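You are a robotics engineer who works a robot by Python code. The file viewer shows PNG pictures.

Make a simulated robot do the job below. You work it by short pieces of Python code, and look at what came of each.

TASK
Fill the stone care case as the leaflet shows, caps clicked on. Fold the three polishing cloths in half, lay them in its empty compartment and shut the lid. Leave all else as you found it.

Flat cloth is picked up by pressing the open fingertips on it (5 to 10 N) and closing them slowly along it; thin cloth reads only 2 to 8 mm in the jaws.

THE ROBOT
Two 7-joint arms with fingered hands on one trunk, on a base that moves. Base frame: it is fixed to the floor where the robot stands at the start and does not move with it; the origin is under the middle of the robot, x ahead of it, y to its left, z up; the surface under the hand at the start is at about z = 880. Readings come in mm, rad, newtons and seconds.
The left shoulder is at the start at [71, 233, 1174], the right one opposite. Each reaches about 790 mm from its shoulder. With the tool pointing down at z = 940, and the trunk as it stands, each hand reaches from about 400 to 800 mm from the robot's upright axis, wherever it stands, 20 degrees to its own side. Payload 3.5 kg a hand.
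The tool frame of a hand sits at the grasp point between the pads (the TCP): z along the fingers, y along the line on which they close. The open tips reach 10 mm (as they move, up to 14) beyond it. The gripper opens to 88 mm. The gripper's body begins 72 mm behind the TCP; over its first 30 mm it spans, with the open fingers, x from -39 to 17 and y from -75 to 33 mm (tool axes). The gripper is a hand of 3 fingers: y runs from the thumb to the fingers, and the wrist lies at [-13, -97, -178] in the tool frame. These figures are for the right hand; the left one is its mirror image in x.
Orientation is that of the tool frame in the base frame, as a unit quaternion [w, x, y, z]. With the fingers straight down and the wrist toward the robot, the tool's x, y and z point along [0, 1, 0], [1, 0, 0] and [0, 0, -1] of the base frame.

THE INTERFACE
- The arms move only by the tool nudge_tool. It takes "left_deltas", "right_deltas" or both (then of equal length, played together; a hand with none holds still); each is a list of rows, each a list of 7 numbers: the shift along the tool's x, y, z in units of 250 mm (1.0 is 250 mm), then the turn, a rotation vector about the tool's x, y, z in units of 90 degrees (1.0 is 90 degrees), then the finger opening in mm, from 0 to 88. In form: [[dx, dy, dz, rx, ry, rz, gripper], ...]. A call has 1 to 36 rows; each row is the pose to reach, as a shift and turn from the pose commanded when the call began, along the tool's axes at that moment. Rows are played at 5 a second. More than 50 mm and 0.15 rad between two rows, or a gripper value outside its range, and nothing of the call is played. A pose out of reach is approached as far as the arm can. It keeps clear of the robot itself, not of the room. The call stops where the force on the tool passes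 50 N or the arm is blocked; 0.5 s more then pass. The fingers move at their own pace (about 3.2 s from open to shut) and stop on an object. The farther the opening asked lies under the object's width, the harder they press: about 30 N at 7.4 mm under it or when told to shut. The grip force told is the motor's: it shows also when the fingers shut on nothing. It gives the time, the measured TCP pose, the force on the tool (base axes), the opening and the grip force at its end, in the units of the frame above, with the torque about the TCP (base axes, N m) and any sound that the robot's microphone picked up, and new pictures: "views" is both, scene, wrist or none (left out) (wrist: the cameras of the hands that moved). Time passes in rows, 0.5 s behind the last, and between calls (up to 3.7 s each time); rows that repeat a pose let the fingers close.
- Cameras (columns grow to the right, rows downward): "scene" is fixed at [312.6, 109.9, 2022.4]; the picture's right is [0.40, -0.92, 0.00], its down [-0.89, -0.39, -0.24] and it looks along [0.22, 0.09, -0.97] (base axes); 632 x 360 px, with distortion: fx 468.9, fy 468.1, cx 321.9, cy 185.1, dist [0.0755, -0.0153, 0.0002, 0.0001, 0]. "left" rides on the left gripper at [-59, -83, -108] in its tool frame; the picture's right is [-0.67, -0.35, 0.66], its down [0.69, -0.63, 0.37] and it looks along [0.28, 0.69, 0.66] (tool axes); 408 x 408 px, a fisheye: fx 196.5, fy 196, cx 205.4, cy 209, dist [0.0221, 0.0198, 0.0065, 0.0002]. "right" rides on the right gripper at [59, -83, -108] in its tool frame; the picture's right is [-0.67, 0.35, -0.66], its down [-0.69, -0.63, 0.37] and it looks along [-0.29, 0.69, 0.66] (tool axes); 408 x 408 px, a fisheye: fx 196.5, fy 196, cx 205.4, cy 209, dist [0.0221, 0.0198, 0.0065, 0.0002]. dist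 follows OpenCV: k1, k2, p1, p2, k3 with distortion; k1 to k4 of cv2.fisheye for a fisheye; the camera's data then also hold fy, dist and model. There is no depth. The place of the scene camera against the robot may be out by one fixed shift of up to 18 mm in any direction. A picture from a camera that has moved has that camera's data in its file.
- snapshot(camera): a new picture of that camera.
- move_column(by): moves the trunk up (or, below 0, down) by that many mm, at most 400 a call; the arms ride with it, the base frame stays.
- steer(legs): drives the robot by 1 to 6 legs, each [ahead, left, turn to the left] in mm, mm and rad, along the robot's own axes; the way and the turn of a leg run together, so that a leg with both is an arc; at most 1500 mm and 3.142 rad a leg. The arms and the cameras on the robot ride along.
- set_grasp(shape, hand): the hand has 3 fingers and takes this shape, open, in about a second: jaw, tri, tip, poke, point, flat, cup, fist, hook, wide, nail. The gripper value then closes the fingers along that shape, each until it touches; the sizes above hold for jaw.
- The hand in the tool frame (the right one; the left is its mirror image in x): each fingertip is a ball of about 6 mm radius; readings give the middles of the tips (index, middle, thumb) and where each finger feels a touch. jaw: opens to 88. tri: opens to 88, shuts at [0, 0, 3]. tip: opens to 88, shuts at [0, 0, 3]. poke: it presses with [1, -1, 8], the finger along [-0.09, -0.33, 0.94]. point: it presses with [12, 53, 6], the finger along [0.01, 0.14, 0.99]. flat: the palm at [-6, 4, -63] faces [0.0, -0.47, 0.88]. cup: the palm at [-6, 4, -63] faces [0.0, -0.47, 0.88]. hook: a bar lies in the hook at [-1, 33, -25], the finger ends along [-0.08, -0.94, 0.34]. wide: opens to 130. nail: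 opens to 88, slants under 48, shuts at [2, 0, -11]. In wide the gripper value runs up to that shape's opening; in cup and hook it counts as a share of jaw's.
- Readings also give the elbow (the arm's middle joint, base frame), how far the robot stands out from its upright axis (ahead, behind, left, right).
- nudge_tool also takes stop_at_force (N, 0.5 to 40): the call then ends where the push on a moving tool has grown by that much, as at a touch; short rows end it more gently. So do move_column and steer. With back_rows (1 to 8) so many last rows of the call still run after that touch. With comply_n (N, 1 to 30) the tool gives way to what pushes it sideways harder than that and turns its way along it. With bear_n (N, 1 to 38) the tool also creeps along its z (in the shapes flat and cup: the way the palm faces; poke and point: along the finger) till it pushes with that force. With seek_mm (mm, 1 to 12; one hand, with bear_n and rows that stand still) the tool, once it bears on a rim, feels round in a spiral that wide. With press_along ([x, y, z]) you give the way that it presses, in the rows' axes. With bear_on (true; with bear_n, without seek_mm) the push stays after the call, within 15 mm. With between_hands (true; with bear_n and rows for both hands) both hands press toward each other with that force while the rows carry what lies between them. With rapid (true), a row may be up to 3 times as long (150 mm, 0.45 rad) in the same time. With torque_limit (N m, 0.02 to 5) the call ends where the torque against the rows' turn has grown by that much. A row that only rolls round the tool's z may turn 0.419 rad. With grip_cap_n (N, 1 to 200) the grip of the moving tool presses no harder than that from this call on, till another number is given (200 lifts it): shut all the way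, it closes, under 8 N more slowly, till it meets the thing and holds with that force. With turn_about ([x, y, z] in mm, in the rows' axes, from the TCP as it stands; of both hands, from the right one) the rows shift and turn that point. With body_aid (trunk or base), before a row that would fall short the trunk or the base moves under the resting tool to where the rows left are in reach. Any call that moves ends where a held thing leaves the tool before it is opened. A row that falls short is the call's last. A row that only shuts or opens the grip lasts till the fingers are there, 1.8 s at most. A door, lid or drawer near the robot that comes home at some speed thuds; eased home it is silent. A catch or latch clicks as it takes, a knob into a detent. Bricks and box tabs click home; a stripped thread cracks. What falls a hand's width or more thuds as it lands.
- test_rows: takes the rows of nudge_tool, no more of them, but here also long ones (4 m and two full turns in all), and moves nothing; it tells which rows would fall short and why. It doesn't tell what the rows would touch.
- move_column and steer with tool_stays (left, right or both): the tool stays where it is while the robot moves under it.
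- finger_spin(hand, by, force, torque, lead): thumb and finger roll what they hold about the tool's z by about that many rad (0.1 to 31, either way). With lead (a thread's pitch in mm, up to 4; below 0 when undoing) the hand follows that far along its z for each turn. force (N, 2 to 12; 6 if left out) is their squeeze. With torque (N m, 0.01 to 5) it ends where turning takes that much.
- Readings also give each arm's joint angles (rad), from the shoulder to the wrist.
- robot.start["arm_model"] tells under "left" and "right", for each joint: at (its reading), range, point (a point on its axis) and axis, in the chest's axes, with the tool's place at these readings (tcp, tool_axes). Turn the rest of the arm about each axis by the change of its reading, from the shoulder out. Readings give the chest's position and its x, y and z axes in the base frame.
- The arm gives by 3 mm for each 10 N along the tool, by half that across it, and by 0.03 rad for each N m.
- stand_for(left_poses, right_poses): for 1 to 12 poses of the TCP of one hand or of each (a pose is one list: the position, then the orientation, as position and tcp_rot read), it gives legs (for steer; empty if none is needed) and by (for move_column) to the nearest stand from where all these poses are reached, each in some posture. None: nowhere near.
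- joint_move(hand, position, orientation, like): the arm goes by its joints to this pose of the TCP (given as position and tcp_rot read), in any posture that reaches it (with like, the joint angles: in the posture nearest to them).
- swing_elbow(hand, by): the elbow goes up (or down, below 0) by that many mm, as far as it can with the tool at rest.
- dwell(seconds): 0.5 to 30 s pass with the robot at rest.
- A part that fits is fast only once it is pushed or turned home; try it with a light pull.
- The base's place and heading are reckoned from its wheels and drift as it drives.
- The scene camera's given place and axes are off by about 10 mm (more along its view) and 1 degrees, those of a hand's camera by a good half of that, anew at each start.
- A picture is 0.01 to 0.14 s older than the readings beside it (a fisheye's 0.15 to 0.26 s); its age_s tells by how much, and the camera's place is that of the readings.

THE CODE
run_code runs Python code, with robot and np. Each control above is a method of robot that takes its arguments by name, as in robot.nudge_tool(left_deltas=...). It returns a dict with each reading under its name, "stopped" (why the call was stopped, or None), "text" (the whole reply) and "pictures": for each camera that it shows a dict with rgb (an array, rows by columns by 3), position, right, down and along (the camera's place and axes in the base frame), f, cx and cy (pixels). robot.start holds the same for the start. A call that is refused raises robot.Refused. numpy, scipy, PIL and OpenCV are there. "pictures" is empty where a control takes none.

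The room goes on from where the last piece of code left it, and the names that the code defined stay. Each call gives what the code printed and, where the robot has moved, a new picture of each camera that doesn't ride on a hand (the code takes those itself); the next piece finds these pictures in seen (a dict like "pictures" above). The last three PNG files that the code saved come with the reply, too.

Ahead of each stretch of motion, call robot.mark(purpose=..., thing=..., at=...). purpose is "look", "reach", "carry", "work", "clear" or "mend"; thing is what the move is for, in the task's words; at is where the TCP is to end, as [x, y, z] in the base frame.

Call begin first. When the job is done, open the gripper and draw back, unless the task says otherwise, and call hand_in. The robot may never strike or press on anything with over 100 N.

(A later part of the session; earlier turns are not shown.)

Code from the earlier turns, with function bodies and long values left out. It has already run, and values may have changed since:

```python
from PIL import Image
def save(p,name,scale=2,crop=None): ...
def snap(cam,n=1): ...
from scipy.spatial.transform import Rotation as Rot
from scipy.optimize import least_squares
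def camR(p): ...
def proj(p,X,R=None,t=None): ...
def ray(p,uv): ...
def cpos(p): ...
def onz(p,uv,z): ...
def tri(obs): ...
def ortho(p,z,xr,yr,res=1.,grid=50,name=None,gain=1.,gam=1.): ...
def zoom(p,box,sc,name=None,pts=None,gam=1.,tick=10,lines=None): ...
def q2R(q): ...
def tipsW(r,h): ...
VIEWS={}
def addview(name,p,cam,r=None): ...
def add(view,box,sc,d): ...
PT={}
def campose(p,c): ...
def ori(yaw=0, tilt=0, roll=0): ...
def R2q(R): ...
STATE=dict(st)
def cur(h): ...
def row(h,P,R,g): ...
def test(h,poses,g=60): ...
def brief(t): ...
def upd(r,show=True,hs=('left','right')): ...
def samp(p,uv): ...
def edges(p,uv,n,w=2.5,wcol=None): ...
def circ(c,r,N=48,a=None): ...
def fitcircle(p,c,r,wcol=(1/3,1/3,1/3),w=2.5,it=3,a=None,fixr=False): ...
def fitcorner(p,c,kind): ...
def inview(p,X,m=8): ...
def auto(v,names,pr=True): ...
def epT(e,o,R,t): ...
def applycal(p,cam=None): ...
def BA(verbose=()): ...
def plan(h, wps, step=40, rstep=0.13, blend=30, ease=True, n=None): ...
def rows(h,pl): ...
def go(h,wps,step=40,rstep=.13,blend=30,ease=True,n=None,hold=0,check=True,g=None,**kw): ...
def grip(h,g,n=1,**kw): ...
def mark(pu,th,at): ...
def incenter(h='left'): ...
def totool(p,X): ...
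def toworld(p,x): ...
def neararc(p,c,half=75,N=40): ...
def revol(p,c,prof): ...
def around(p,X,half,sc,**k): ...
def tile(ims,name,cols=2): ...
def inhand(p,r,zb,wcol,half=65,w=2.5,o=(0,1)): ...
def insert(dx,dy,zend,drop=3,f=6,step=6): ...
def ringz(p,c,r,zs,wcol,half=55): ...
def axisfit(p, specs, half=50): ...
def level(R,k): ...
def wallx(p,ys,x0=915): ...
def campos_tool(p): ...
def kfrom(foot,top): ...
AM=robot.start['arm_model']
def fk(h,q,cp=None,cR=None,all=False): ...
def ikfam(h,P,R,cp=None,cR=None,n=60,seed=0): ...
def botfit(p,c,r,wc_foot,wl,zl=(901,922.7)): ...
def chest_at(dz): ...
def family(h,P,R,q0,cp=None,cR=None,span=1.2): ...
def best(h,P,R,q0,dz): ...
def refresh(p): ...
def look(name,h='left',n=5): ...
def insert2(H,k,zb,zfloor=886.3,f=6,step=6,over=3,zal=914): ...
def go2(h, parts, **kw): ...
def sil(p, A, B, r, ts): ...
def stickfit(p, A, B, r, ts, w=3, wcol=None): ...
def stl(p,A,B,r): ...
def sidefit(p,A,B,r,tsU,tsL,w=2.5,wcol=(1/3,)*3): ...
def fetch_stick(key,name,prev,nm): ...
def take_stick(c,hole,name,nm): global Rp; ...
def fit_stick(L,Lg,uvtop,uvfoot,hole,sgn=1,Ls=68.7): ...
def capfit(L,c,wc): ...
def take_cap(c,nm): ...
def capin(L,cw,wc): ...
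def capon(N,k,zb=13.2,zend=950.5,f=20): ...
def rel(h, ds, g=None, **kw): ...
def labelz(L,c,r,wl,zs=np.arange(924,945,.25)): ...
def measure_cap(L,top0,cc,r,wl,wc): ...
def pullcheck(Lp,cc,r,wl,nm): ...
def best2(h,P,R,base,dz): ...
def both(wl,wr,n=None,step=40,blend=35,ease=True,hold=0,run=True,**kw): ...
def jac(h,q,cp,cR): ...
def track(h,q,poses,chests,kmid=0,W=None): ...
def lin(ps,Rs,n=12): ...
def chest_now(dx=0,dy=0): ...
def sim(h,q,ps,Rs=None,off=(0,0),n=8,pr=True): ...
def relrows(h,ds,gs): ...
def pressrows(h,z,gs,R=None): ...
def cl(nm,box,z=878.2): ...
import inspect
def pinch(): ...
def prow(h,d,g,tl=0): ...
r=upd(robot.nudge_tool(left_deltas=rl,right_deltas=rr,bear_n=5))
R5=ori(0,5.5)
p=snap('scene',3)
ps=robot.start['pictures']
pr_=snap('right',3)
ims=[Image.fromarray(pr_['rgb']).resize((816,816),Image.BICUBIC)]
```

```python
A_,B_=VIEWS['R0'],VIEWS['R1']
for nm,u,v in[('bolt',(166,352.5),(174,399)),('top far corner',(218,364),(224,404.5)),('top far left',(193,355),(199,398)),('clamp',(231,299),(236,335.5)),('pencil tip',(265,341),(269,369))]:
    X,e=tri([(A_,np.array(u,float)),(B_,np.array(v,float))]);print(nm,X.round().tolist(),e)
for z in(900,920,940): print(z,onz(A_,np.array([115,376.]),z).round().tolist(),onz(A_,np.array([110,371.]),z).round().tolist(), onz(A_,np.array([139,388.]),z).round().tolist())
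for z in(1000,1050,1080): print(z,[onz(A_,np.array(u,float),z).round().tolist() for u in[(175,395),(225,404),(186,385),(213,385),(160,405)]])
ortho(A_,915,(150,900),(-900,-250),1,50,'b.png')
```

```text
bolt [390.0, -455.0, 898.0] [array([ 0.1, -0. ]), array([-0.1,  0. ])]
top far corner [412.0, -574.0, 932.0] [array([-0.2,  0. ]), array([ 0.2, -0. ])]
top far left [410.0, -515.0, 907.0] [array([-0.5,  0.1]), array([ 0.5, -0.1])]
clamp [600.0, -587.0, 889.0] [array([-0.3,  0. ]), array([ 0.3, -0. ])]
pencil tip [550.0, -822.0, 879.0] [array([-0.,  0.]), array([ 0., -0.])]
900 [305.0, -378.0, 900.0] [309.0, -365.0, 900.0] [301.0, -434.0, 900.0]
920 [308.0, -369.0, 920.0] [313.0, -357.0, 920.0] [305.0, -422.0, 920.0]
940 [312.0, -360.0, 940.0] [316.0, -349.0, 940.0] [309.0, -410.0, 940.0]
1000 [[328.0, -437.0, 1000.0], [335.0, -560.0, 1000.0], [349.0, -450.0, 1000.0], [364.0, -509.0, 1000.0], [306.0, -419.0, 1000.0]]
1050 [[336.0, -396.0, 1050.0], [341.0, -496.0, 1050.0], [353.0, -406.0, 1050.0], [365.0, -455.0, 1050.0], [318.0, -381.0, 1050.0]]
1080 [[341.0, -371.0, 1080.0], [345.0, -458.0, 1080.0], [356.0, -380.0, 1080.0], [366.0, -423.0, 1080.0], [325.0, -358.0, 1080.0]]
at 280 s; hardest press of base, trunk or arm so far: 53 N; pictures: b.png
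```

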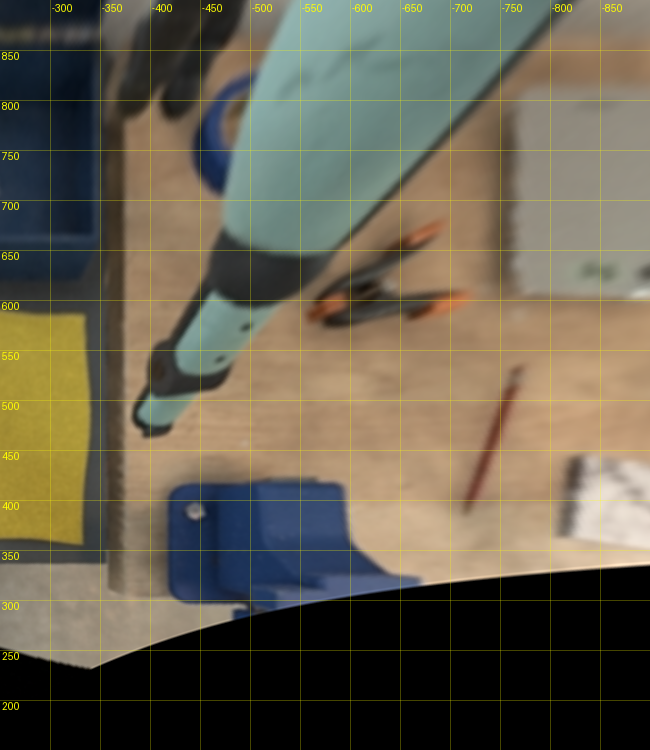

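```python
print(np.array(AM['right']['range']).round(2).tolist())
def fam(h,P,R,base,dz,a3s=(-2.3,-1.9,-1.6,-1.3,-1.,-.7,-.3)):
    cp,cR=chest_at(dz);cp=cp+[base[0]-86+38,base[1]-63.4,0] if False else cp+[base[0]-86,base[1]-63.4,0];rg=np.array(AM[h]['range']);P=np.array(P,float)
    q0=np.array([1.9,1.5,-1.3,1.9,1.9,-1.7,1.6]) if h=='left' else np.array(STATE['right_joint angles'])
    def f(q,a3):
        a,b=fk(h,q,cp,cR);return np.r_[(a-P)/100,Rot.from_matrix(R.T@b).as_rotvec(),q[2]-a3]
    for a3 in a3s:
        s=least_squares(f,q0,args=(a3,),max_nfev=60)
        if s.cost<1e-6:
            m=np.minimum(s.x-rg[:,0],rg[:,1]-s.x);print('  ',s.x.round(2).tolist(),'margin',round(m.min(),2),'j',m.argmin()+1,'elb',fk(h,s.x,cp,cR,True)[2][3].round().tolist())
print(chest_at(-15)[0]+[36.5-86,69.9-63.4,0],STATE['chest position'])
for base in[(40,-130),(10,-130),(10,-60)]:
    print(base);fam('right',(488,-321,892),R5,base,-15)
print('left');fam('left',(488,156,892),R5,(40,-130),-15)
```

```text
[[-1.15, 2.97], [-0.4, 2.57], [-2.57, 2.57], [0.03, 2.51], [-2.86, 2.86], [-2.86, 2.86], [-3.0, 3.0]]
[  57.    73.5 1140.6] [53.7, 69.6, 1142.4]
(40, -130)
   [2.04, 1.13, -2.3, 2.37, -3.02, 1.19, -1.3] margin -0.16 j 5 elb [344.0, -530.0, 1267.0]
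   [1.7, 1.26, -1.9, 2.38, -3.01, 1.35, -1.63] margin -0.15 j 5 elb [326.0, -575.0, 1208.0]
   [1.45, 1.29, -1.6, 2.38, -3.03, 1.45, -1.83] margin -0.17 j 5 elb [313.0, -593.0, 1167.0]
   [1.19, 1.27, -1.3, 2.38, -3.06, 1.56, -2.01] margin -0.2 j 5 elb [300.0, -603.0, 1125.0]
   [0.94, 1.2, -1.0, 2.37, -3.12, 1.68, -2.23] margin -0.26 j 5 elb [284.0, -606.0, 1075.0]
   [0.7, 1.04, -0.7, 2.36, -5.22, 4.44, -4.5] margin -2.36 j 5 elb [263.0, -594.0, 1011.0]
   [0.43, 0.57, -0.3, 2.35, -5.29, 4.14, -4.86] margin -2.42 j 5 elb [218.0, -509.0, 894.0]
(10, -130)
   [2.05, 1.1, -2.3, 2.26, -2.94, 1.08, -1.31] margin -0.08 j 5 elb [319.0, -522.0, 1269.0]
   [1.73, 1.23, -1.9, 2.27, -2.93, 1.25, -1.65] margin -0.07 j 5 elb [303.0, -568.0, 1211.0]
   [1.47, 1.26, -1.6, 2.27, -2.95, 1.37, -1.85] margin -0.09 j 5 elb [291.0, -586.0, 1169.0]
   [1.22, 1.24, -1.3, 2.27, -2.99, 1.48, -2.04] margin -0.13 j 5 elb [279.0, -596.0, 1126.0]
   [0.98, 1.17, -1.0, 2.26, -3.06, 1.61, -2.26] margin -0.2 j 5 elb [264.0, -599.0, 1075.0]
   [0.74, 1.01, -0.7, 2.25, -5.23, 4.5, -4.58] margin -2.36 j 5 elb [245.0, -586.0, 1011.0]
   [0.49, 0.57, -0.3, 2.24, -5.3, 4.21, -4.91] margin -2.44 j 5 elb [207.0, -506.0, 902.0]
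(10, -60)
   [1.98, 1.37, -2.3, 2.25, -2.95, 0.94, -1.48] margin -0.09 j 5 elb [266.0, -515.0, 1255.0]
   [1.66, 1.46, -1.9, 2.26, -2.9, 1.05, -1.74] margin -0.04 j 5 elb [248.0, -542.0, 1212.0]
   [1.41, 1.48, -1.6, 2.27, -2.88, 1.12, -1.88] margin -0.01 j 5 elb [237.0, -553.0, 1184.0]
   [1.16, 1.47, -1.3, 2.26, -2.87, 1.2, -2.02] margin -0.01 j 5 elb [227.0, -561.0, 1154.0]
   [0.92, 1.42, -1.0, 2.26, -2.88, 1.29, -2.18] margin -0.02 j 5 elb [216.0, -566.0, 1120.0]
   [0.68, 1.3, -0.7, 2.25, -5.25, 4.86, -4.71] margin -2.39 j 5 elb [203.0, -564.0, 1073.0]
   [0.44, 0.97, -0.3, 2.23, -5.21, 4.58, -4.94] margin -2.35 j 5 elb [181.0, -528.0, 973.0]
left
   [1.95, 1.48, -2.3, 2.34, 0.64, -0.97, 2.12] margin 0.17 j 4 elb [264.0, 356.0, 1248.0]
   [1.62, 1.56, -1.9, 2.35, 0.75, -1.05, 1.96] margin 0.16 j 4 elb [247.0, 376.0, 1213.0]
   [1.37, 1.58, -1.6, 2.36, 0.82, -1.1, 1.87] margin 0.16 j 4 elb [237.0, 385.0, 1190.0]
   [1.11, 1.56, -1.3, 2.36, 0.88, -1.16, 1.79] margin 0.16 j 4 elb [227.0, 391.0, 1166.0]
   [0.86, 1.52, -1.0, 2.35, 0.94, -1.23, 1.71] margin 0.17 j 4 elb [217.0, 396.0, 1138.0]
   [0.62, 1.43, -0.7, 2.34, 0.99, -1.33, 1.6] margin 0.18 j 4 elb [205.0, 397.0, 1099.0]
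   [0.35, 1.12, -0.3, 2.32, 1.07, -1.6, 1.39] margin 0.19 j 4 elb [182.0, 375.0, 1005.0]
at 280 s; hardest press of base, trunk or arm so far: 53 N; pictures: none, as the robot has not moved
```

```python
def marg(h,P,R,base,dz,a3s=(-2.1,-1.8,-1.5),hd=0):
    cp,cR=chest_at(dz);cp=cp+[base[0]-86-3,base[1]-63.4-4,0];rg=np.array(AM[h]['range']);P=np.array(P,float)
    q0=np.array([1.7,1.5,-1.7,2.2,.9,-1.1,1.8]) if h=='left' else np.array([1.9,1.0,-1.7,2.,-2.6,1.4,-1.6])
    def f(q,a3):
        a,b=fk(h,q,cp,cR);return np.r_[(a-P)/100,Rot.from_matrix(R.T@b).as_rotvec(),q[2]-a3]
    o=[]
    for a3 in a3s:
        s=least_squares(f,q0,args=(a3,),max_nfev=60)
        if s.cost<1e-6:
            m=np.minimum(s.x-rg[:,0],rg[:,1]-s.x);o.append((round(m.min(),2),int(m.argmin()+1),fk(h,s.x,cp,cR,True)[2][3].round().tolist()))
    return max(o) if o else None
for nm,R in[('base',R5),('yaw+10',ori(10,5.5)),('yaw-10',ori(-10,5.5)),('roll+10',ori(0,5.5,10)),('roll-10',ori(0,5.5,-10)),('tilt-6',ori(0,-6))]:
    print(nm,[marg('right',(486,-321,892),R,b,-15) for b in[(40,-130),(10,-130),(40,-230)]])
for b in[(-10,-130),(-10,-180),(-30,-130)]:
    print(b,[marg('right',(486,-321,892),R5,b,d) for d in(-15,-60)])
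```

```text
base [(np.float64(-0.14), 5, [335.0, -557.0, 1237.0]), (np.float64(-0.06), 5, [311.0, -549.0, 1240.0]), (np.float64(0.0), 5, [392.0, -541.0, 1258.0])]
yaw+10 [(np.float64(-0.1), 5, [294.0, -610.0, 1159.0]), (np.float64(-0.02), 5, [274.0, -603.0, 1159.0]), (np.float64(-0.06), 5, [385.0, -565.0, 1253.0])]
yaw-10 [(np.float64(-0.11), 5, [351.0, -536.0, 1240.0]), (np.float64(-0.03), 5, [324.0, -530.0, 1243.0]), (np.float64(0.1), 5, [396.0, -516.0, 1263.0])]
roll+10 [(np.float64(-0.12), 5, [284.0, -617.0, 1159.0]), (np.float64(-0.04), 5, [265.0, -610.0, 1159.0]), (np.float64(-0.13), 5, [382.0, -579.0, 1246.0])]
roll-10 [(np.float64(-0.11), 5, [359.0, -524.0, 1242.0]), (np.float64(-0.03), 5, [332.0, -519.0, 1244.0]), (np.float64(0.12), 5, [398.0, -502.0, 1265.0])]
tilt-6 [(np.float64(0.25), 4, [335.0, -550.0, 1253.0]), (np.float64(0.36), 5, [312.0, -541.0, 1254.0]), (np.float64(0.36), 4, [385.0, -544.0, 1273.0])]
(-10, -130) [(np.float64(-0.01), 5, [295.0, -543.0, 1241.0]), (np.float64(0.12), 5, [288.0, -557.0, 1220.0])]
(-10, -180) [(np.float64(0.03), 5, [324.0, -546.0, 1248.0]), (np.float64(0.15), 5, [320.0, -557.0, 1233.0])]
(-30, -130) [(np.float64(0.05), 5, [280.0, -537.0, 1241.0]), (np.float64(0.17), 5, [274.0, -551.0, 1220.0])]
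at 280 s; hardest press of base, trunk or arm so far: 53 N; pictures: none, as the robot has not moved
```

```python
def mm(*a,**k):
    m=marg(*a,**k);return 'none' if m is None else f'{m[0]:.2f}/j{m[1]}/{m[2][2]:.0f}'
for base in[(0,-190),(0,-230),(15,-230),(15,-260)]:
  for dz in(-15,-40,-60):
    o=[]
    for nm,h,P,R in[('oL','left',(488,156,892),R5),('oR','right',(482,-46,892),R5),('yL','left',(488,-121,892),R5),('yR','right',(488,-321,892),R5),('yLu','left',(500,-110,1030),R5),('yRu','right',(500,-310,1030),R5),('cLu','left',(680,-92,1075),R5),('cRu','right',(680,-292,1075),R5),('cL','left',(790,-92,902),ori(0,15)),('cR','right',(790,-292,902),ori(0,15))]:
        o.append(nm+':'+mm(h,P,R,base,dz))
    print(base,dz,' '.join(o))
```

```text
(0, -190) -15 oL:0.39/j4/1229 oR:0.40/j2/1255 yL:0.45/j4/1260 yR:0.02/j5/1249 yLu:0.43/j4/1355 yRu:0.36/j4/1343 cLu:1.06/j1/1239 cRu:0.62/j7/1277 cL:none cR:none
(0, -190) -40 oL:0.33/j4/1208 oR:0.44/j2/1255 yL:0.38/j4/1256 yR:0.09/j5/1242 yLu:0.40/j4/1242 yRu:0.34/j4/1329 cLu:0.97/j1/1227 cRu:0.58/j7/1265 cL:0.49/j4/1109 cR:0.54/j4/1113
(0, -190) -60 oL:0.28/j4/1189 oR:0.49/j5/1199 yL:0.33/j4/1191 yR:0.15/j5/1236 yLu:0.39/j4/1235 yRu:0.33/j4/1316 cLu:0.90/j1/1217 cRu:0.55/j7/1254 cL:0.67/j4/1111 cR:0.70/j4/1114
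(0, -230) -15 oL:0.46/j4/1228 oR:0.39/j2/1190 yL:0.38/j4/1253 yR:0.09/j5/1256 yLu:0.37/j4/1344 yRu:0.42/j4/1355 cLu:1.07/j3/1239 cRu:0.64/j7/1276 cL:0.16/j4/1099 cR:none
(0, -230) -40 oL:0.40/j4/1205 oR:0.43/j2/1190 yL:0.31/j4/1191 yR:0.15/j5/1251 yLu:0.34/j4/1238 yRu:0.40/j4/1342 cLu:0.99/j1/1226 cRu:0.61/j7/1264 cL:0.61/j4/1118 cR:0.28/j4/1099
(0, -230) -60 oL:0.36/j4/1184 oR:0.46/j2/1190 yL:0.27/j4/1243 yR:0.21/j5/1247 yLu:0.33/j4/1230 yRu:0.38/j4/1235 cLu:0.92/j1/1216 cRu:0.58/j7/1254 cL:0.76/j4/1117 cR:0.56/j4/1104
(15, -230) -15 oL:0.41/j4/1228 oR:0.39/j2/1195 yL:0.33/j4/1254 yR:0.06/j5/1257 yLu:0.31/j4/1347 yRu:0.36/j4/1307 cLu:1.07/j3/1243 cRu:0.70/j7/1282 cL:0.60/j4/1130 cR:0.25/j4/1106
(15, -230) -40 oL:0.35/j4/1204 oR:0.42/j2/1195 yL:0.26/j4/1249 yR:0.13/j5/1253 yLu:0.29/j4/1333 yRu:0.34/j4/1346 cLu:0.98/j1/1230 cRu:0.67/j7/1270 cL:0.80/j4/1104 cR:0.62/j4/1118
(15, -230) -60 oL:0.31/j4/1182 oR:0.45/j2/1196 yL:0.21/j4/1244 yR:0.19/j5/1249 yLu:0.28/j4/1319 yRu:0.33/j4/1288 cLu:0.91/j1/1219 cRu:0.64/j7/1260 cL:0.91/j4/1097 cR:0.66/j5/1118
(15, -260) -15 oL:0.47/j4/1216 oR:0.28/j2/1185 yL:0.29/j4/1248 yR:0.12/j5/1262 yLu:0.28/j4/1336 yRu:0.42/j4/1366 cLu:1.07/j3/1242 cRu:0.71/j7/1280 cL:0.66/j4/1134 cR:none
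(15, -260) -40 oL:0.41/j4/1203 oR:0.32/j2/1186 yL:0.22/j4/1241 yR:0.19/j5/1260 yLu:0.26/j4/1320 yRu:0.40/j4/1355 cLu:1.00/j1/1228 cRu:0.68/j7/1269 cL:0.84/j4/1106 cR:0.46/j4/1107
(15, -260) -60 oL:0.37/j4/1181 oR:0.35/j2/1185 yL:0.17/j4/1235 yR:0.26/j5/1257 yLu:0.25/j4/1305 yRu:0.38/j4/1243 cLu:0.93/j1/1217 cRu:0.65/j7/1259 cL:0.94/j4/1099 cR:0.64/j4/1110
at 280 s; hardest press of base, trunk or arm so far: 53 N; pictures: none, as the robot has not moved
```

```python
RL=ori(0,5.5)
for h,y in(('left',435.6),('right',235.0)):
    p0=cur(h)[0]
    pts=[p0,(485,y,960),(500,y-20,1045)]
    q=sim(h,np.array(STATE[h+'_joint angles']),pts,[RL]*3)
    print(brief(test(h,[(p,RL) for p in pts[1:]],0)))
    pts=pts+[(560,y-150,1100),(640,y-257,1120),(700,y-257,1120),(810,y-257,950)]
    q=sim(h,np.array(STATE[h+'_joint angles']),pts,[RL]*7)
    print(brief(test(h,[(p,RL) for p in pts[1:-1]],0)))
print(STATE['left_joint angles'],STATE['right_joint angles'])
```

```text
left 0 min elbow z 1255.0 margin 0.27 end [-0.24, 2.03, 0.42, 2.15, 1.6, -0.94, 1.2] [ 147.  577. 1267.]
  left 0.5 min elbow z 1260.0 margin 0.27 end [-0.08, 2.09, 0.23, 2.16, 1.6, -0.87, 1.2] [ 146.  569. 1283.]
  left 1.5 min elbow z 1261.0 margin 0.28 end [-0.05, 2.11, 0.19, 2.16, 1.59, -0.84, 1.2] [ 146.  566. 1288.]
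every row is in reach
  left 0 min elbow z 1255.0 margin 0.0 end [-1.15, 2.57, 1.11, 1.19, 1.49, -0.72, 1.46] [ 293.  489. 1256.]
  left 0.5 min elbow z 1255.0 margin 0.0 end [-1.15, 2.57, 1.11, 1.19, 1.5, -0.71, 1.45] [ 293.  489. 1255.]
  left 1.5 min elbow z 1255.0 margin 0.0 end [-1.15, 2.57, 1.09, 1.19, 1.49, -0.7, 1.46] [ 293.  489. 1255.]
left hand would fall short: row 4, 5 (row 4: joint 2 at its end (1 is at the shoulder); short by 87.0 mm and 0.0 rad; another posture of the arm reaches the last pose; )
  right 0 min elbow z 1199.0 margin 0.31 end [2.2, 0.27, -1.58, 1.55, -2.34, 1.64, -1.82] [ 372.  -75. 1288.]
  right 0.5 min elbow z 1201.0 margin 0.32 end [2.27, 0.27, -1.66, 1.55, -2.23, 1.54, -1.76] [ 362.  -69. 1304.]
  right 1.5 min elbow z 1203.0 margin 0.34 end [2.35, 0.26, -1.74, 1.55, -2.12, 1.44, -1.7] [ 350.  -62. 1320.]
every row is in reach
  right 0 min elbow z 1132.0 margin 0.17 end [1.68, 0.23, -1.5, 0.23, -1.97, 0.94, -2.83] [ 408. -106. 1132.]
  right 0.5 min elbow z 1136.0 margin 0.18 end [1.7, 0.23, -1.61, 0.23, -1.86, 0.92, -2.82] [ 408. -108. 1136.]
  right 1.5 min elbow z 1136.0 margin 0.19 end [1.7, 0.24, -1.62, 0.23, -1.86, 0.92, -2.82] [ 408. -108. 1136.]
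every row is in reach
[-0.932, 2.189, 0.531, 2.124, 0.611, -0.595, 1.887] [1.986, 0.037, -1.752, 1.501, -2.569, 1.569, -1.543]
at 280 s; hardest press of base, trunk or arm so far: 53 N; pictures: scene
```

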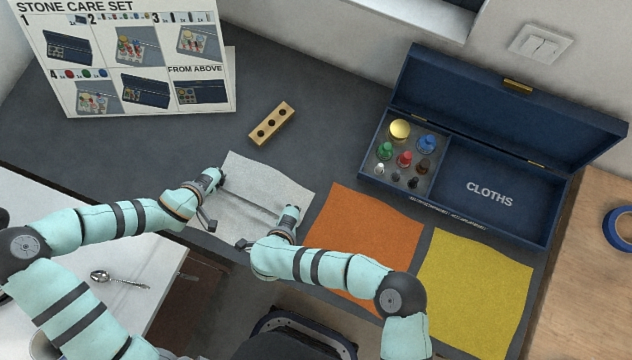

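```python
def sweep(h,P,R,q0,a3s,off=(0,0),ch=None):
    cp,cR=ch or chest_now(*off);rg=np.array(AM[h]['range']);P=np.array(P,float);q=np.array(q0,float)
    def f(q,a3):
        a,b=fk(h,q,cp,cR);return np.r_[(a-P)/100,Rot.from_matrix(R.T@b).as_rotvec(),q[2]-a3]
    for a3 in a3s:
        s=least_squares(f,q,args=(a3,),max_nfev=80)
        if s.cost<1e-6:
            q=s.x;m=np.minimum(q-rg[:,0],rg[:,1]-q);print('  ',q.round(2).tolist(),'m',round(m.min(),2),'j',m.argmin()+1,'elb',fk(h,q,cp,cR,True)[2][3].round().tolist())
        else: print('  ',a3,'none')
for P in[(500,416,1045),(485,436,1030),(490,480,1040)]:
    print(P);sweep('left',P,RL,[-0.24,2.03,0.42,2.15,1.6,-0.94,1.2],[1.2,.9,.6,.4,.2,0,-.2,-.4,-.7,-1,-1.3,-1.6,-1.9])
print(np.array(AM['left']['axis']).round(2).tolist(),AM['left']['at'])
```

```text
(500, 416, 1045)
   [-1.0, 1.98, 1.2, 2.11, 1.57, -1.03, 1.2] m 0.16 j 1 elb [147.0, 584.0, 1248.0]
   [-0.7, 1.98, 0.9, 2.12, 1.59, -1.01, 1.2] m 0.39 j 4 elb [147.0, 583.0, 1253.0]
   [-0.4, 2.0, 0.6, 2.14, 1.6, -0.98, 1.2] m 0.38 j 4 elb [147.0, 580.0, 1260.0]
   [-0.22, 2.03, 0.4, 2.15, 1.6, -0.94, 1.2] m 0.36 j 4 elb [147.0, 577.0, 1268.0]
   [-0.06, 2.1, 0.2, 2.16, 1.6, -0.85, 1.2] m 0.35 j 4 elb [146.0, 568.0, 1286.0]
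   [0.02, 2.31, 0.0, 2.17, 1.58, -0.59, 1.2] m 0.25 j 2 elb [148.0, 532.0, 1335.0]
   [-0.06, 2.75, -0.2, 2.16, 1.42, -0.06, 1.31] m -0.19 j 2 elb [171.0, 431.0, 1403.0]
   [-0.22, 3.19, -0.4, 2.15, 1.57, 0.5, 1.12] m -0.62 j 2 elb [217.0, 310.0, 1412.0]
   [-0.5, 3.63, -0.7, 2.13, 1.54, 1.12, 1.11] m -1.06 j 2 elb [276.0, 199.0, 1345.0]
   [-0.8, 3.86, -1.0, 2.12, 1.53, 1.55, 1.1] m -1.3 j 2 elb [311.0, 156.0, 1263.0]
   [-1.1, 3.97, -1.3, 2.11, 1.53, 1.89, 1.09] m -1.41 j 2 elb [330.0, 148.0, 1189.0]
   [-1.4, 4.0, -1.6, 2.11, 1.53, 2.19, 1.07] m -1.44 j 2 elb [338.0, 160.0, 1122.0]
   [-1.7, 3.96, -1.9, 2.11, 1.52, 2.5, 1.05] m -1.39 j 2 elb [336.0, 191.0, 1060.0]
(485, 436, 1030)
   [-1.05, 1.9, 1.2, 2.14, 1.53, -0.98, 1.15] m 0.1 j 1 elb [126.0, 592.0, 1239.0]
   [-0.73, 1.89, 0.9, 2.16, 1.55, -1.0, 1.15] m 0.36 j 4 elb [126.0, 593.0, 1235.0]
   [-0.41, 1.87, 0.6, 2.17, 1.56, -1.03, 1.15] m 0.34 j 4 elb [127.0, 596.0, 1229.0]
   [-0.19, 1.84, 0.4, 2.19, 1.57, -1.07, 1.15] m 0.33 j 4 elb [128.0, 599.0, 1219.0]
   [0.17, 1.59, 0.2, 2.21, 1.61, -1.39, 1.16] m 0.3 j 4 elb [139.0, 609.0, 1147.0]
   0 none
   [0.17, 2.27, -0.2, 2.21, 1.5, -0.56, 1.17] m 0.29 j 2 elb [133.0, 543.0, 1327.0]
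   [0.51, 2.03, -0.4, 2.23, 1.54, -0.86, 1.16] m 0.28 j 4 elb [127.0, 582.0, 1267.0]
   [0.83, 1.99, -0.7, 2.25, 1.54, -0.92, 1.16] m 0.26 j 4 elb [127.0, 588.0, 1255.0]
   [1.14, 1.98, -1.0, 2.27, 1.53, -0.94, 1.16] m 0.25 j 4 elb [127.0, 590.0, 1250.0]
   [1.43, 1.97, -1.3, 2.27, 1.51, -0.96, 1.16] m 0.24 j 4 elb [127.0, 592.0, 1246.0]
   [1.73, 1.97, -1.6, 2.28, 1.49, -0.98, 1.16] m 0.24 j 4 elb [127.0, 593.0, 1243.0]
   [2.02, 1.97, -1.9, 2.27, 1.47, -0.99, 1.16] m 0.24 j 4 elb [127.0, 593.0, 1240.0]
(490, 480, 1040)
   [-1.05, 1.84, 1.2, 2.03, 1.65, -0.95, 0.91] m 0.1 j 1 elb [110.0, 596.0, 1234.0]
   [-0.71, 1.82, 0.9, 2.04, 1.67, -1.0, 0.92] m 0.44 j 1 elb [110.0, 599.0, 1223.0]
   [-0.36, 1.76, 0.6, 2.06, 1.68, -1.09, 0.93] m 0.45 j 4 elb [112.0, 605.0, 1202.0]
   [-0.05, 1.63, 0.4, 2.08, 1.68, -1.28, 0.96] m 0.43 j 4 elb [119.0, 610.0, 1160.0]
   0.2 none
   0 none
   -0.2 none
   [0.34, 2.24, -0.4, 2.11, 1.74, -0.53, 0.83] m 0.32 j 2 elb [118.0, 552.0, 1318.0]
   [0.76, 2.08, -0.7, 2.13, 1.69, -0.75, 0.89] m 0.38 j 4 elb [111.0, 579.0, 1275.0]
   [1.09, 2.05, -1.0, 2.15, 1.67, -0.83, 0.9] m 0.37 j 4 elb [110.0, 586.0, 1261.0]
   [1.41, 2.03, -1.3, 2.16, 1.65, -0.87, 0.91] m 0.36 j 4 elb [110.0, 590.0, 1251.0]
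   [1.72, 2.03, -1.6, 2.16, 1.63, -0.91, 0.91] m 0.35 j 4 elb [110.0, 593.0, 1243.0]
   [2.03, 2.03, -1.9, 2.16, 1.61, -0.95, 0.91] m 0.36 j 4 elb [109.0, 595.0, 1235.0]
[[0.0, -0.96, -0.3], [-0.24, -0.29, 0.93], [-0.56, -0.74, -0.37], [0.64, -0.11, -0.76], [-0.31, 0.87, -0.38], [-0.96, 0.13, -0.25], [-0.7, 0.0, 0.71]] [1.812, 1.24896, -0.97546, 1.90154, 2.10818, -1.99125, 1.71985]
at 280 s; hardest press of base, trunk or arm so far: 53 N; pictures: none, as the robot has not moved
```

```python
P1=np.array([478,452,1038.])
q=sim('left',np.array(STATE['left_joint angles']),[cur('left')[0],(484,437,960),P1],[RL]*3)
sweep('left',P1,RL,q,[1.2,.9,.7,.6,.5,.4,.35,.3,.25])
cp,cR=chest_now()
def f(q):
    a,b=fk('left',q,cp,cR);return np.r_[(a-P1)/100,Rot.from_matrix(RL.T@b).as_rotvec(),q[1]-1.55]
q1=least_squares(f,[.1,1.55,.3,2.2,1.6,-1.4,1.1]).x;print(q1.round(2).tolist(),fk('left',q1,cp,cR,True)[2][3].round().tolist())
sim('left',q1,[P1,(520,330,1060),(560,200,1100),(660,178,1120),(700,178,1120)],[RL]*5)
sim('right',np.array(STATE['right_joint angles']),[cur('right')[0],P1-[0,200.5,0],(520,130,1060),(560,0,1100),(660,-22,1120),(700,-22,1120)],[RL]*6);
```

```text
left 0 min elbow z 1200.0 margin 0.27 end [-0.3, 1.76, 0.57, 2.17, 1.63, -1.15, 1.07] [ 114.  605. 1200.]
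  left 0.5 min elbow z 1179.0 margin 0.27 end [-0.12, 1.69, 0.44, 2.18, 1.64, -1.24, 1.08] [ 117.  608. 1179.]
  left 1.5 min elbow z 1156.0 margin 0.28 end [-0.01, 1.61, 0.38, 2.19, 1.65, -1.35, 1.09] [ 122.  611. 1156.]
   [-1.02, 1.84, 1.2, 2.14, 1.59, -1.0, 1.06] m 0.13 j 1 elb [110.0, 596.0, 1234.0]
   [-0.69, 1.82, 0.9, 2.15, 1.61, -1.05, 1.06] m 0.37 j 4 elb [111.0, 599.0, 1223.0]
   [-0.46, 1.79, 0.7, 2.16, 1.62, -1.1, 1.07] m 0.35 j 4 elb [112.0, 602.0, 1212.0]
   [-0.34, 1.77, 0.6, 2.17, 1.63, -1.13, 1.07] m 0.35 j 4 elb [113.0, 604.0, 1204.0]
   [-0.21, 1.73, 0.5, 2.17, 1.64, -1.19, 1.07] m 0.34 j 4 elb [115.0, 607.0, 1191.0]
   [-0.06, 1.65, 0.4, 2.18, 1.65, -1.3, 1.08] m 0.33 j 4 elb [120.0, 610.0, 1167.0]
   [0.06, 1.55, 0.35, 2.19, 1.66, -1.42, 1.09] m 0.32 j 4 elb [126.0, 611.0, 1138.0]
   0.3 none
   0.25 none
[0.06, 1.55, 0.35, 2.19, 1.66, -1.43, 1.1] [127.0, 611.0, 1137.0]
  left 0 min elbow z 1144.0 margin 0.27 end [1.6, 0.66, -0.76, 1.29, 1.43, -1.86, 1.38] [ 407.  378. 1164.]
  left 0.5 min elbow z 1144.0 margin 0.27 end [1.61, 0.67, -0.79, 1.29, 1.45, -1.84, 1.38] [ 406.  380. 1168.]
  left 1.5 min elbow z 1144.0 margin 0.27 end [1.61, 0.67, -0.79, 1.29, 1.45, -1.84, 1.38] [ 406.  380. 1168.]
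  right 0 min elbow z 1206.0 margin 0.33 end [2.04, 0.78, -1.58, 1.26, -2.11, 1.31, -2.49] [ 381. -235. 1278.]
  right 0.5 min elbow z 1207.0 margin 0.34 end [2.08, 0.78, -1.67, 1.26, -2.04, 1.25, -2.46] [ 377. -231. 1289.]
  right 1.5 min elbow z 1209.0 margin 0.35 end [2.08, 0.78, -1.66, 1.26, -2.05, 1.25, -2.47] [ 377. -232. 1288.]
at 280 s; hardest press of base, trunk or arm so far: 53 N; pictures: none, as the robot has not moved
```

```python
mark('carry','white polishing cloth',(478,452,1038))
r=both([((485,436,960),RL,0),(P1,RL,0)],[((481,235.5,960),RL,0),(P1-[0,200.3,0],RL,0)],step=22,blend=30)
print(STATE['left_joint angles'],STATE['right_joint angles'])
a=look('Lx');b=look('Rx','right');del VIEWS['Lx'],VIEWS['Rx']
tile([zoom(p,(0,0,408,408),2,gam=.9,tick=50) for p in(a,b)],'a.png')
```

```text
t 282.1 stopped None
left [478.7, 453.1, 1037.1] [0.033, 0.705, 0.708, 0.031] F [-1.4, -3.0, 0.9] gap 0.2 grip 30.3 elb [112.0, 603.0, 1197.0]
right [479.2, 252.0, 1035.6] [0.035, 0.706, 0.707, 0.031] F [-2.8, 0.5, -2.6] gap 0.0 grip 30.3 elb [361.0, -40.0, 1281.0]
  | left joints allow a turn about the tool's z of: [1.745, -1.571]
  | right joints allow a turn about the tool's z of: [0.0, -1.222]
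  | hardest press of base, trunk or arm so far: 53 N
  | stops so far: 1
[-0.309, 1.738, 0.592, 2.175, 1.642, -1.175, 1.073] [2.234, 0.147, -1.566, 1.464, -2.335, 1.676, -1.803]
at 283 s; hardest press of base, trunk or arm so far: 53 N; pictures: scene, a.png
```

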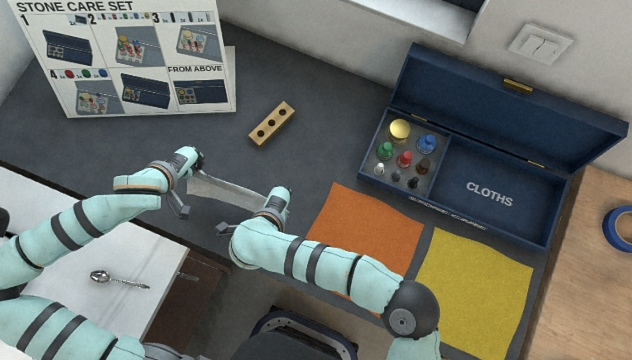

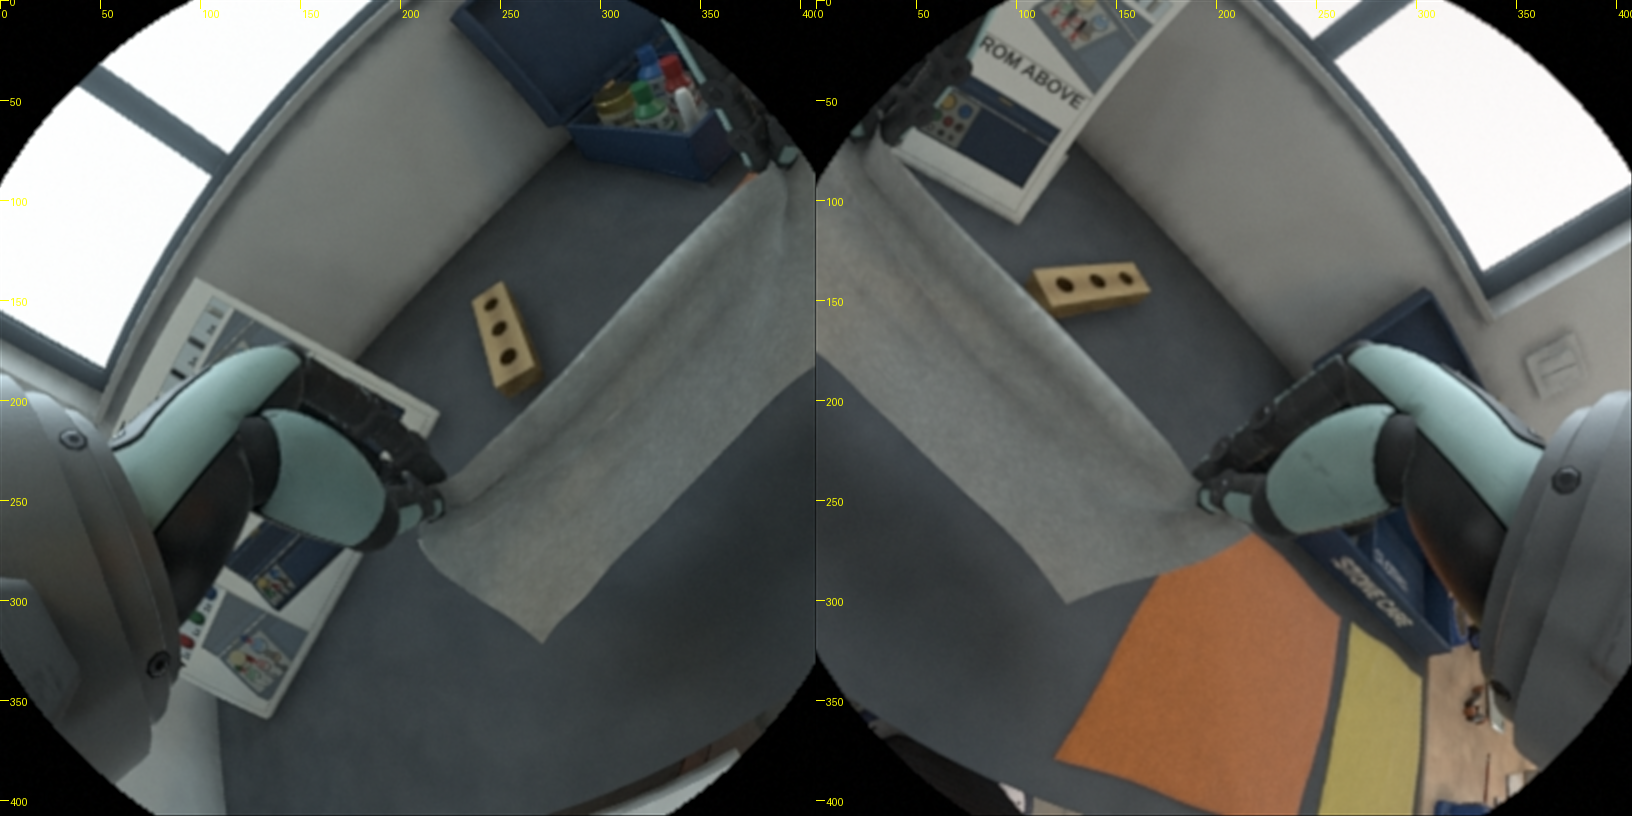

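```python
def onx(p,uv,x):
    v=ray(p,np.array(uv,float));o=cpos(p);return o+v*(x-o[0])/v[0]
for x in(465,472,479): print(x,onx(a,(271,321),x).round().tolist(),onx(b,(125,301),x).round().tolist())
mark('carry','white polishing cloth',(457,183,1037))
r=upd(robot.steer(legs=[[-21,-270,0]]))
print([l for l in r['text'].split('\n') if l.startswith('stands') or l.startswith('robot x') or l.startswith('trunk') or l.startswith('chest')])
print(STATE['left_joint angles'],STATE['right_joint angles'])
a=look('Lx');b=look('Rx','right');del VIEWS['Lx'],VIEWS['Rx']
tile([zoom(p,(0,0,408,408),2,gam=.9,tick=50) for p in(a,b)],'a.png')
```

```text
465 [465.0, 549.0, 772.0] [465.0, 221.0, 839.0]
472 [472.0, 562.0, 740.0] [472.0, 213.0, 814.0]
479 [479.0, 576.0, 707.0] [479.0, 205.0, 788.0]
t 286.4 stopped None
left [456.6, 186.3, 1037.6] [0.033, 0.705, 0.708, 0.032] F [-2.4, -1.0, 0.4] gap 0.2 grip 30.1 elb [90.0, 338.0, 1196.0]
right [457.2, -14.7, 1035.9] [0.034, 0.705, 0.707, 0.033] F [-3.1, 0.3, -2.9] gap 0.0 grip 30.2 elb [358.0, -313.0, 1242.0]
  | hardest press of base, trunk or arm so far: 53 N
  | stops so far: 1
['trunk travel left (down, up): [-219.0, 235.0]', 'robot x, y, heading: [14.7, -196.0, -0.001]', 'stands out: [480.0, 260.0, 610.0, 310.0]', 'chest position: [33.3, -196.9, 1141.8]', 'chest axes: [[0.9888, -0.004, -0.1493], [0.0039, 1.0, -0.0009], [0.1493, 0.0003, 0.9888]]']
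[-0.307, 1.738, 0.595, 2.176, 1.644, -1.178, 1.075] [2.082, 0.134, -1.4, 1.466, -2.602, 1.894, -1.96]
at 288 s; hardest press of base, trunk or arm so far: 53 N; pictures: scene, a.png
```

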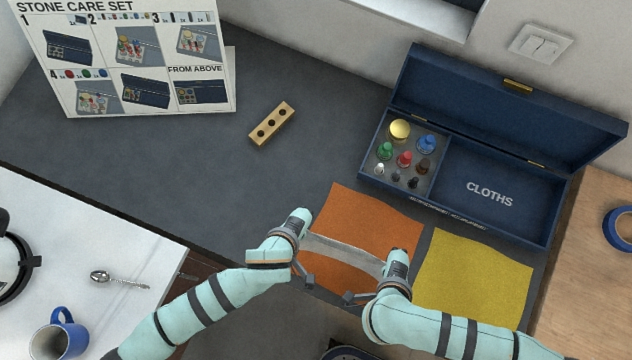

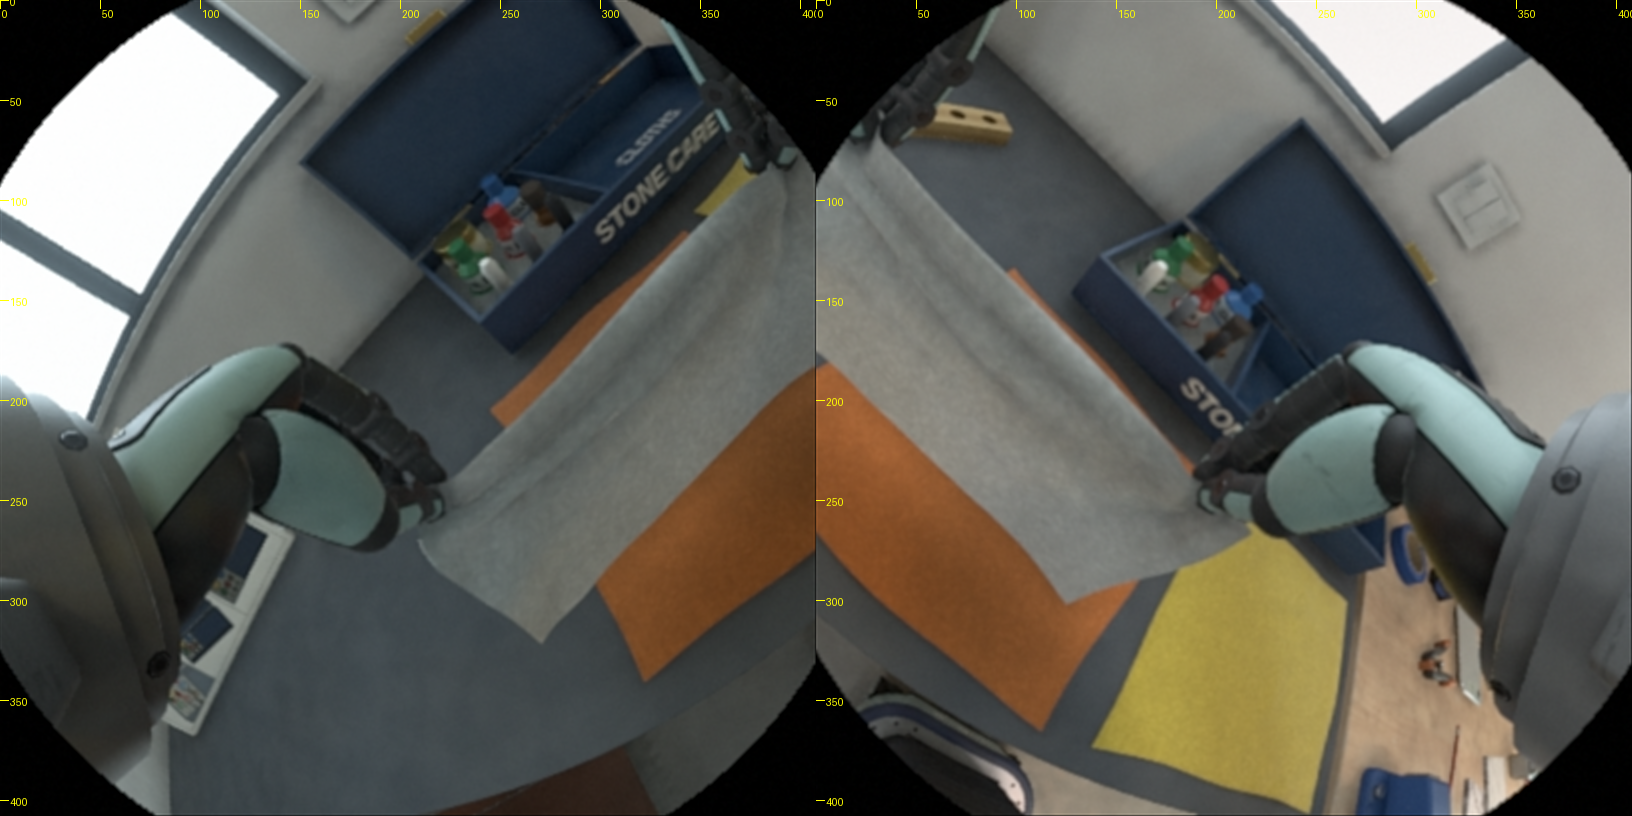

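```python
print({k:np.round(v).tolist() for k,v in PT.items()})
for z in(905,915,925): print(z,onz(a,np.array((271,321.)),z).round().tolist(),onz(b,np.array((125,301.)),z).round().tolist())
tile([ortho(p,934,(600,880),(-380,160),.7,25,gam=.6) for p in(a,b)],'b.png')
p=snap('scene',5); p['cam']='scene'; applycal(p)
tile([ortho(p,934,(600,880),(-380,160),.7,25,gam=.6),ortho(p,920,(330,610),(-200,340),.7,25,gam=1)],'s.png')
```

```text
{'blk1': [743.0, 344.0, 898.0], 'blk2': [620.0, 387.0, 898.0], 'blk3': [633.0, 426.0, 898.0], 'blk4': [756.0, 383.0, 898.0], 'cFLb': [646.0, 128.0, 877.0], 'cFLt': [645.0, 129.0, 933.0], 'cFRb': [645.0, -343.0, 880.0], 'capB': [798.0, 391.0, 893.0], 'capG': [404.0, 576.0, 893.0], 'capR': [362.0, 663.0, 893.0], 'hB': [785.0, 1.0, 909.0], 'hG': [724.0, 89.0, 909.0], 'hGr': [677.0, 40.0, 909.0], 'hK': [677.0, -4.0, 910.0], 'hR': [724.0, 37.0, 909.0], 'hV': [724.0, -11.0, 909.0], 'hW': [677.0, 84.0, 909.0], 'hY': [786.0, 78.0, 910.0], 'hin1': [836.0, 44.0, 936.0], 'hin2': [837.0, -257.0, 936.0], 'jar': [685.0, 235.0, 940.0], 'lidL': [874.0, 130.0, 1124.0], 'lidR': [873.0, -342.0, 1124.0], 'oFL': [613.0, 179.0, 878.0], 'oFR': [602.0, -72.0, 878.0], 'oNL': [359.0, 192.0, 878.0], 'oNR': [348.0, -58.0, 878.0], 'sGr': [726.0, 372.0, 950.0], 'sK': [650.0, 398.0, 950.0], 'sW': [688.0, 385.0, 950.0], 'sill': [906.0, 30.0, 1168.0], 'sw1': [912.0, -135.0, 1200.0], 'sw2': [913.0, -50.0, 1200.0], 'tipB': [825.0, 227.0, 952.0], 'tipG': [432.0, 509.0, 955.0], 'tipR': [807.0, 307.0, 951.0], 'vial': [881.0, 435.0, 942.0], 'wFL': [609.0, 465.0, 878.0], 'wFR': [607.0, 214.0, 878.0], 'wNL': [355.0, 469.0, 878.0], 'wNR': [352.0, 218.0, 878.0], 'yFL': [608.0, -97.0, 878.0], 'yFR': [608.0, -347.0, 878.0], 'yNL': [354.0, -94.0, 878.0], 'yNR': [353.0, -345.0, 878.0]}
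905 [414.0, 228.0, 905.0] [425.0, -24.0, 905.0]
915 [412.0, 223.0, 915.0] [423.0, -21.0, 915.0]
925 [410.0, 219.0, 925.0] [420.0, -18.0, 925.0]
at 288 s; hardest press of base, trunk or arm so far: 53 N; pictures: b.png, s.png
```

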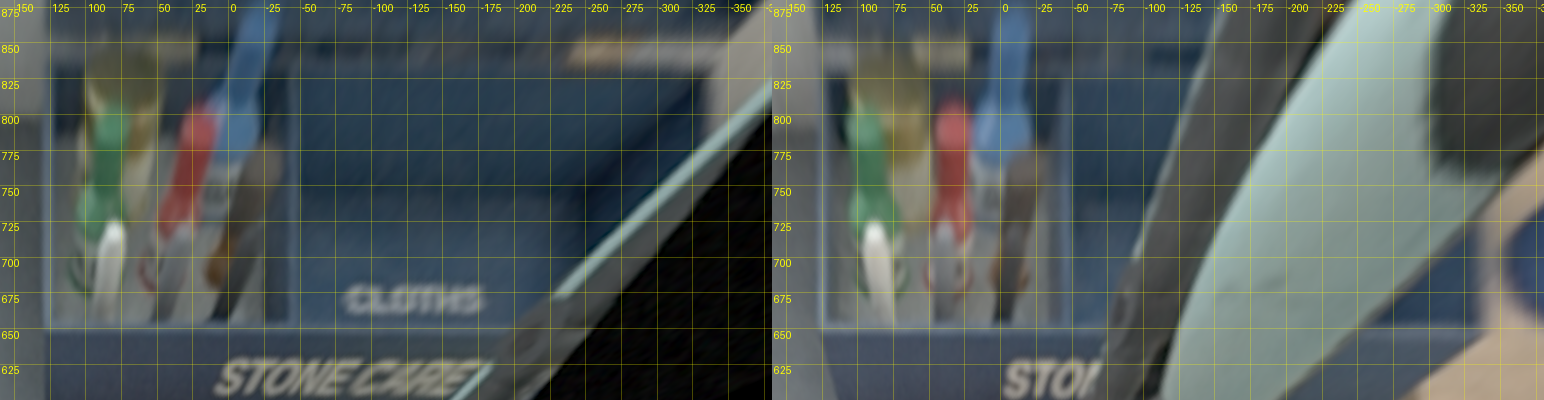

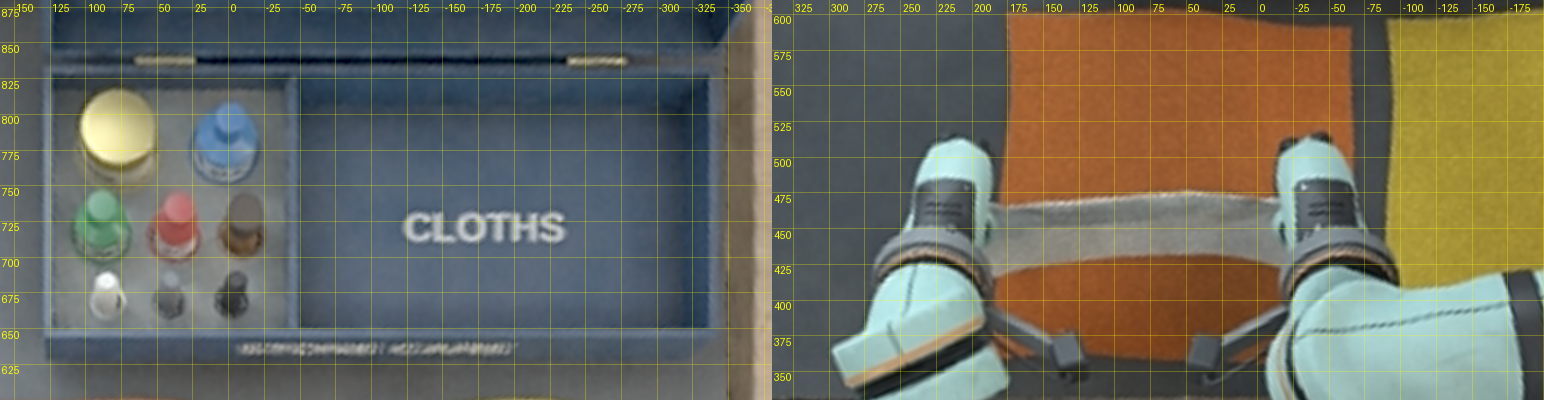

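```python
mark('carry','white polishing cloth',(457,186,1037))
r=upd(robot.move_column(by=-45,tool_stays='both'))
print([l for l in r['text'].split('\n') if l.startswith('stands') or l.startswith('robot x') or l.startswith('trunk') or l.startswith('chest')])
print(STATE['left_joint angles'],STATE['right_joint angles'])
R8=ori(0,8)
pathL=[cur('left')[0],(500,40,1040),(560,-96,1035),(660,-96,1022),(712,-96,975),(742,-96,925),(788,-96,906)]
sim('left',np.array(STATE['left_joint angles']),pathL,[RL]*4+[R8]*3)
pathR=[np.array(p)-[0,200.5,0] for p in pathL]
sim('right',np.array(STATE['right_joint angles']),pathR,[RL]*4+[R8]*3)
print(brief(test('left',list(zip(pathL,[RL]*4+[R8]*3))[1:],0)));print(brief(test('right',list(zip(pathR,[RL]*4+[R8]*3))[1:],0)))
```

```text
t 289.9 stopped None
left [456.1, 187.6, 1037.6] [0.034, 0.705, 0.708, 0.032] F [-0.8, -2.6, 0.3] gap 0.2 grip 30.1 elb [102.0, 340.0, 1135.0]
right [456.6, -13.5, 1036.5] [0.035, 0.705, 0.707, 0.033] F [0.9, 1.1, 0.0] gap 0.0 grip 30.2 elb [366.0, -314.0, 1223.0]
  | hardest press of base, trunk or arm so far: 53 N
  | stops so far: 1
['trunk travel left (down, up): [-174.0, 280.0]', 'robot x, y, heading: [14.7, -195.9, -0.001]', 'stands out: [480.0, 260.0, 610.0, 310.0]', 'chest position: [51.2, -195.5, 1093.8]', 'chest axes: [[0.978, -0.0042, -0.2086], [0.0038, 1.0, -0.0022], [0.2086, 0.0014, 0.978]]']
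[-0.288, 1.676, 0.853, 2.178, 1.847, -1.424, 1.086] [2.232, 0.182, -1.339, 1.482, -2.56, 1.988, -2.03]
  left 0 min elbow z 1153.0 margin 0.0 end [-1.15, 2.57, 1.24, 1.25, 1.36, -0.84, 1.56] [ 297.  222. 1195.]
  left 0.5 min elbow z 1152.0 margin 0.0 end [-1.15, 2.57, 1.23, 1.26, 1.37, -0.83, 1.56] [ 297.  222. 1195.]
  left 1.5 min elbow z 1149.0 margin 0.0 end [-1.15, 2.57, 1.22, 1.26, 1.37, -0.83, 1.57] [ 297.  223. 1194.]
  right 0 min elbow z 1084.0 margin 0.29 end [1.67, 0.46, -1.25, 0.7, -2.41, 1.04, -2.65] [ 412. -440. 1084.]
  right 0.5 min elbow z 1104.0 margin 0.32 end [1.75, 0.48, -1.53, 0.7, -2.16, 0.94, -2.56] [ 413. -437. 1104.]
  right 1.5 min elbow z 1112.0 margin 0.36 end [1.79, 0.48, -1.63, 0.7, -2.07, 0.9, -2.53] [ 413. -435. 1112.]
left hand would fall short: row 1, 2, 3, 4, 5, 6 (row 1: the arm would meet the other arm; short by 37.0 mm and 0.0 rad; another posture of the arm reaches the last pose; )
every row is in reach
at 292 s; hardest press of base, trunk or arm so far: 53 N; pictures: scene
```

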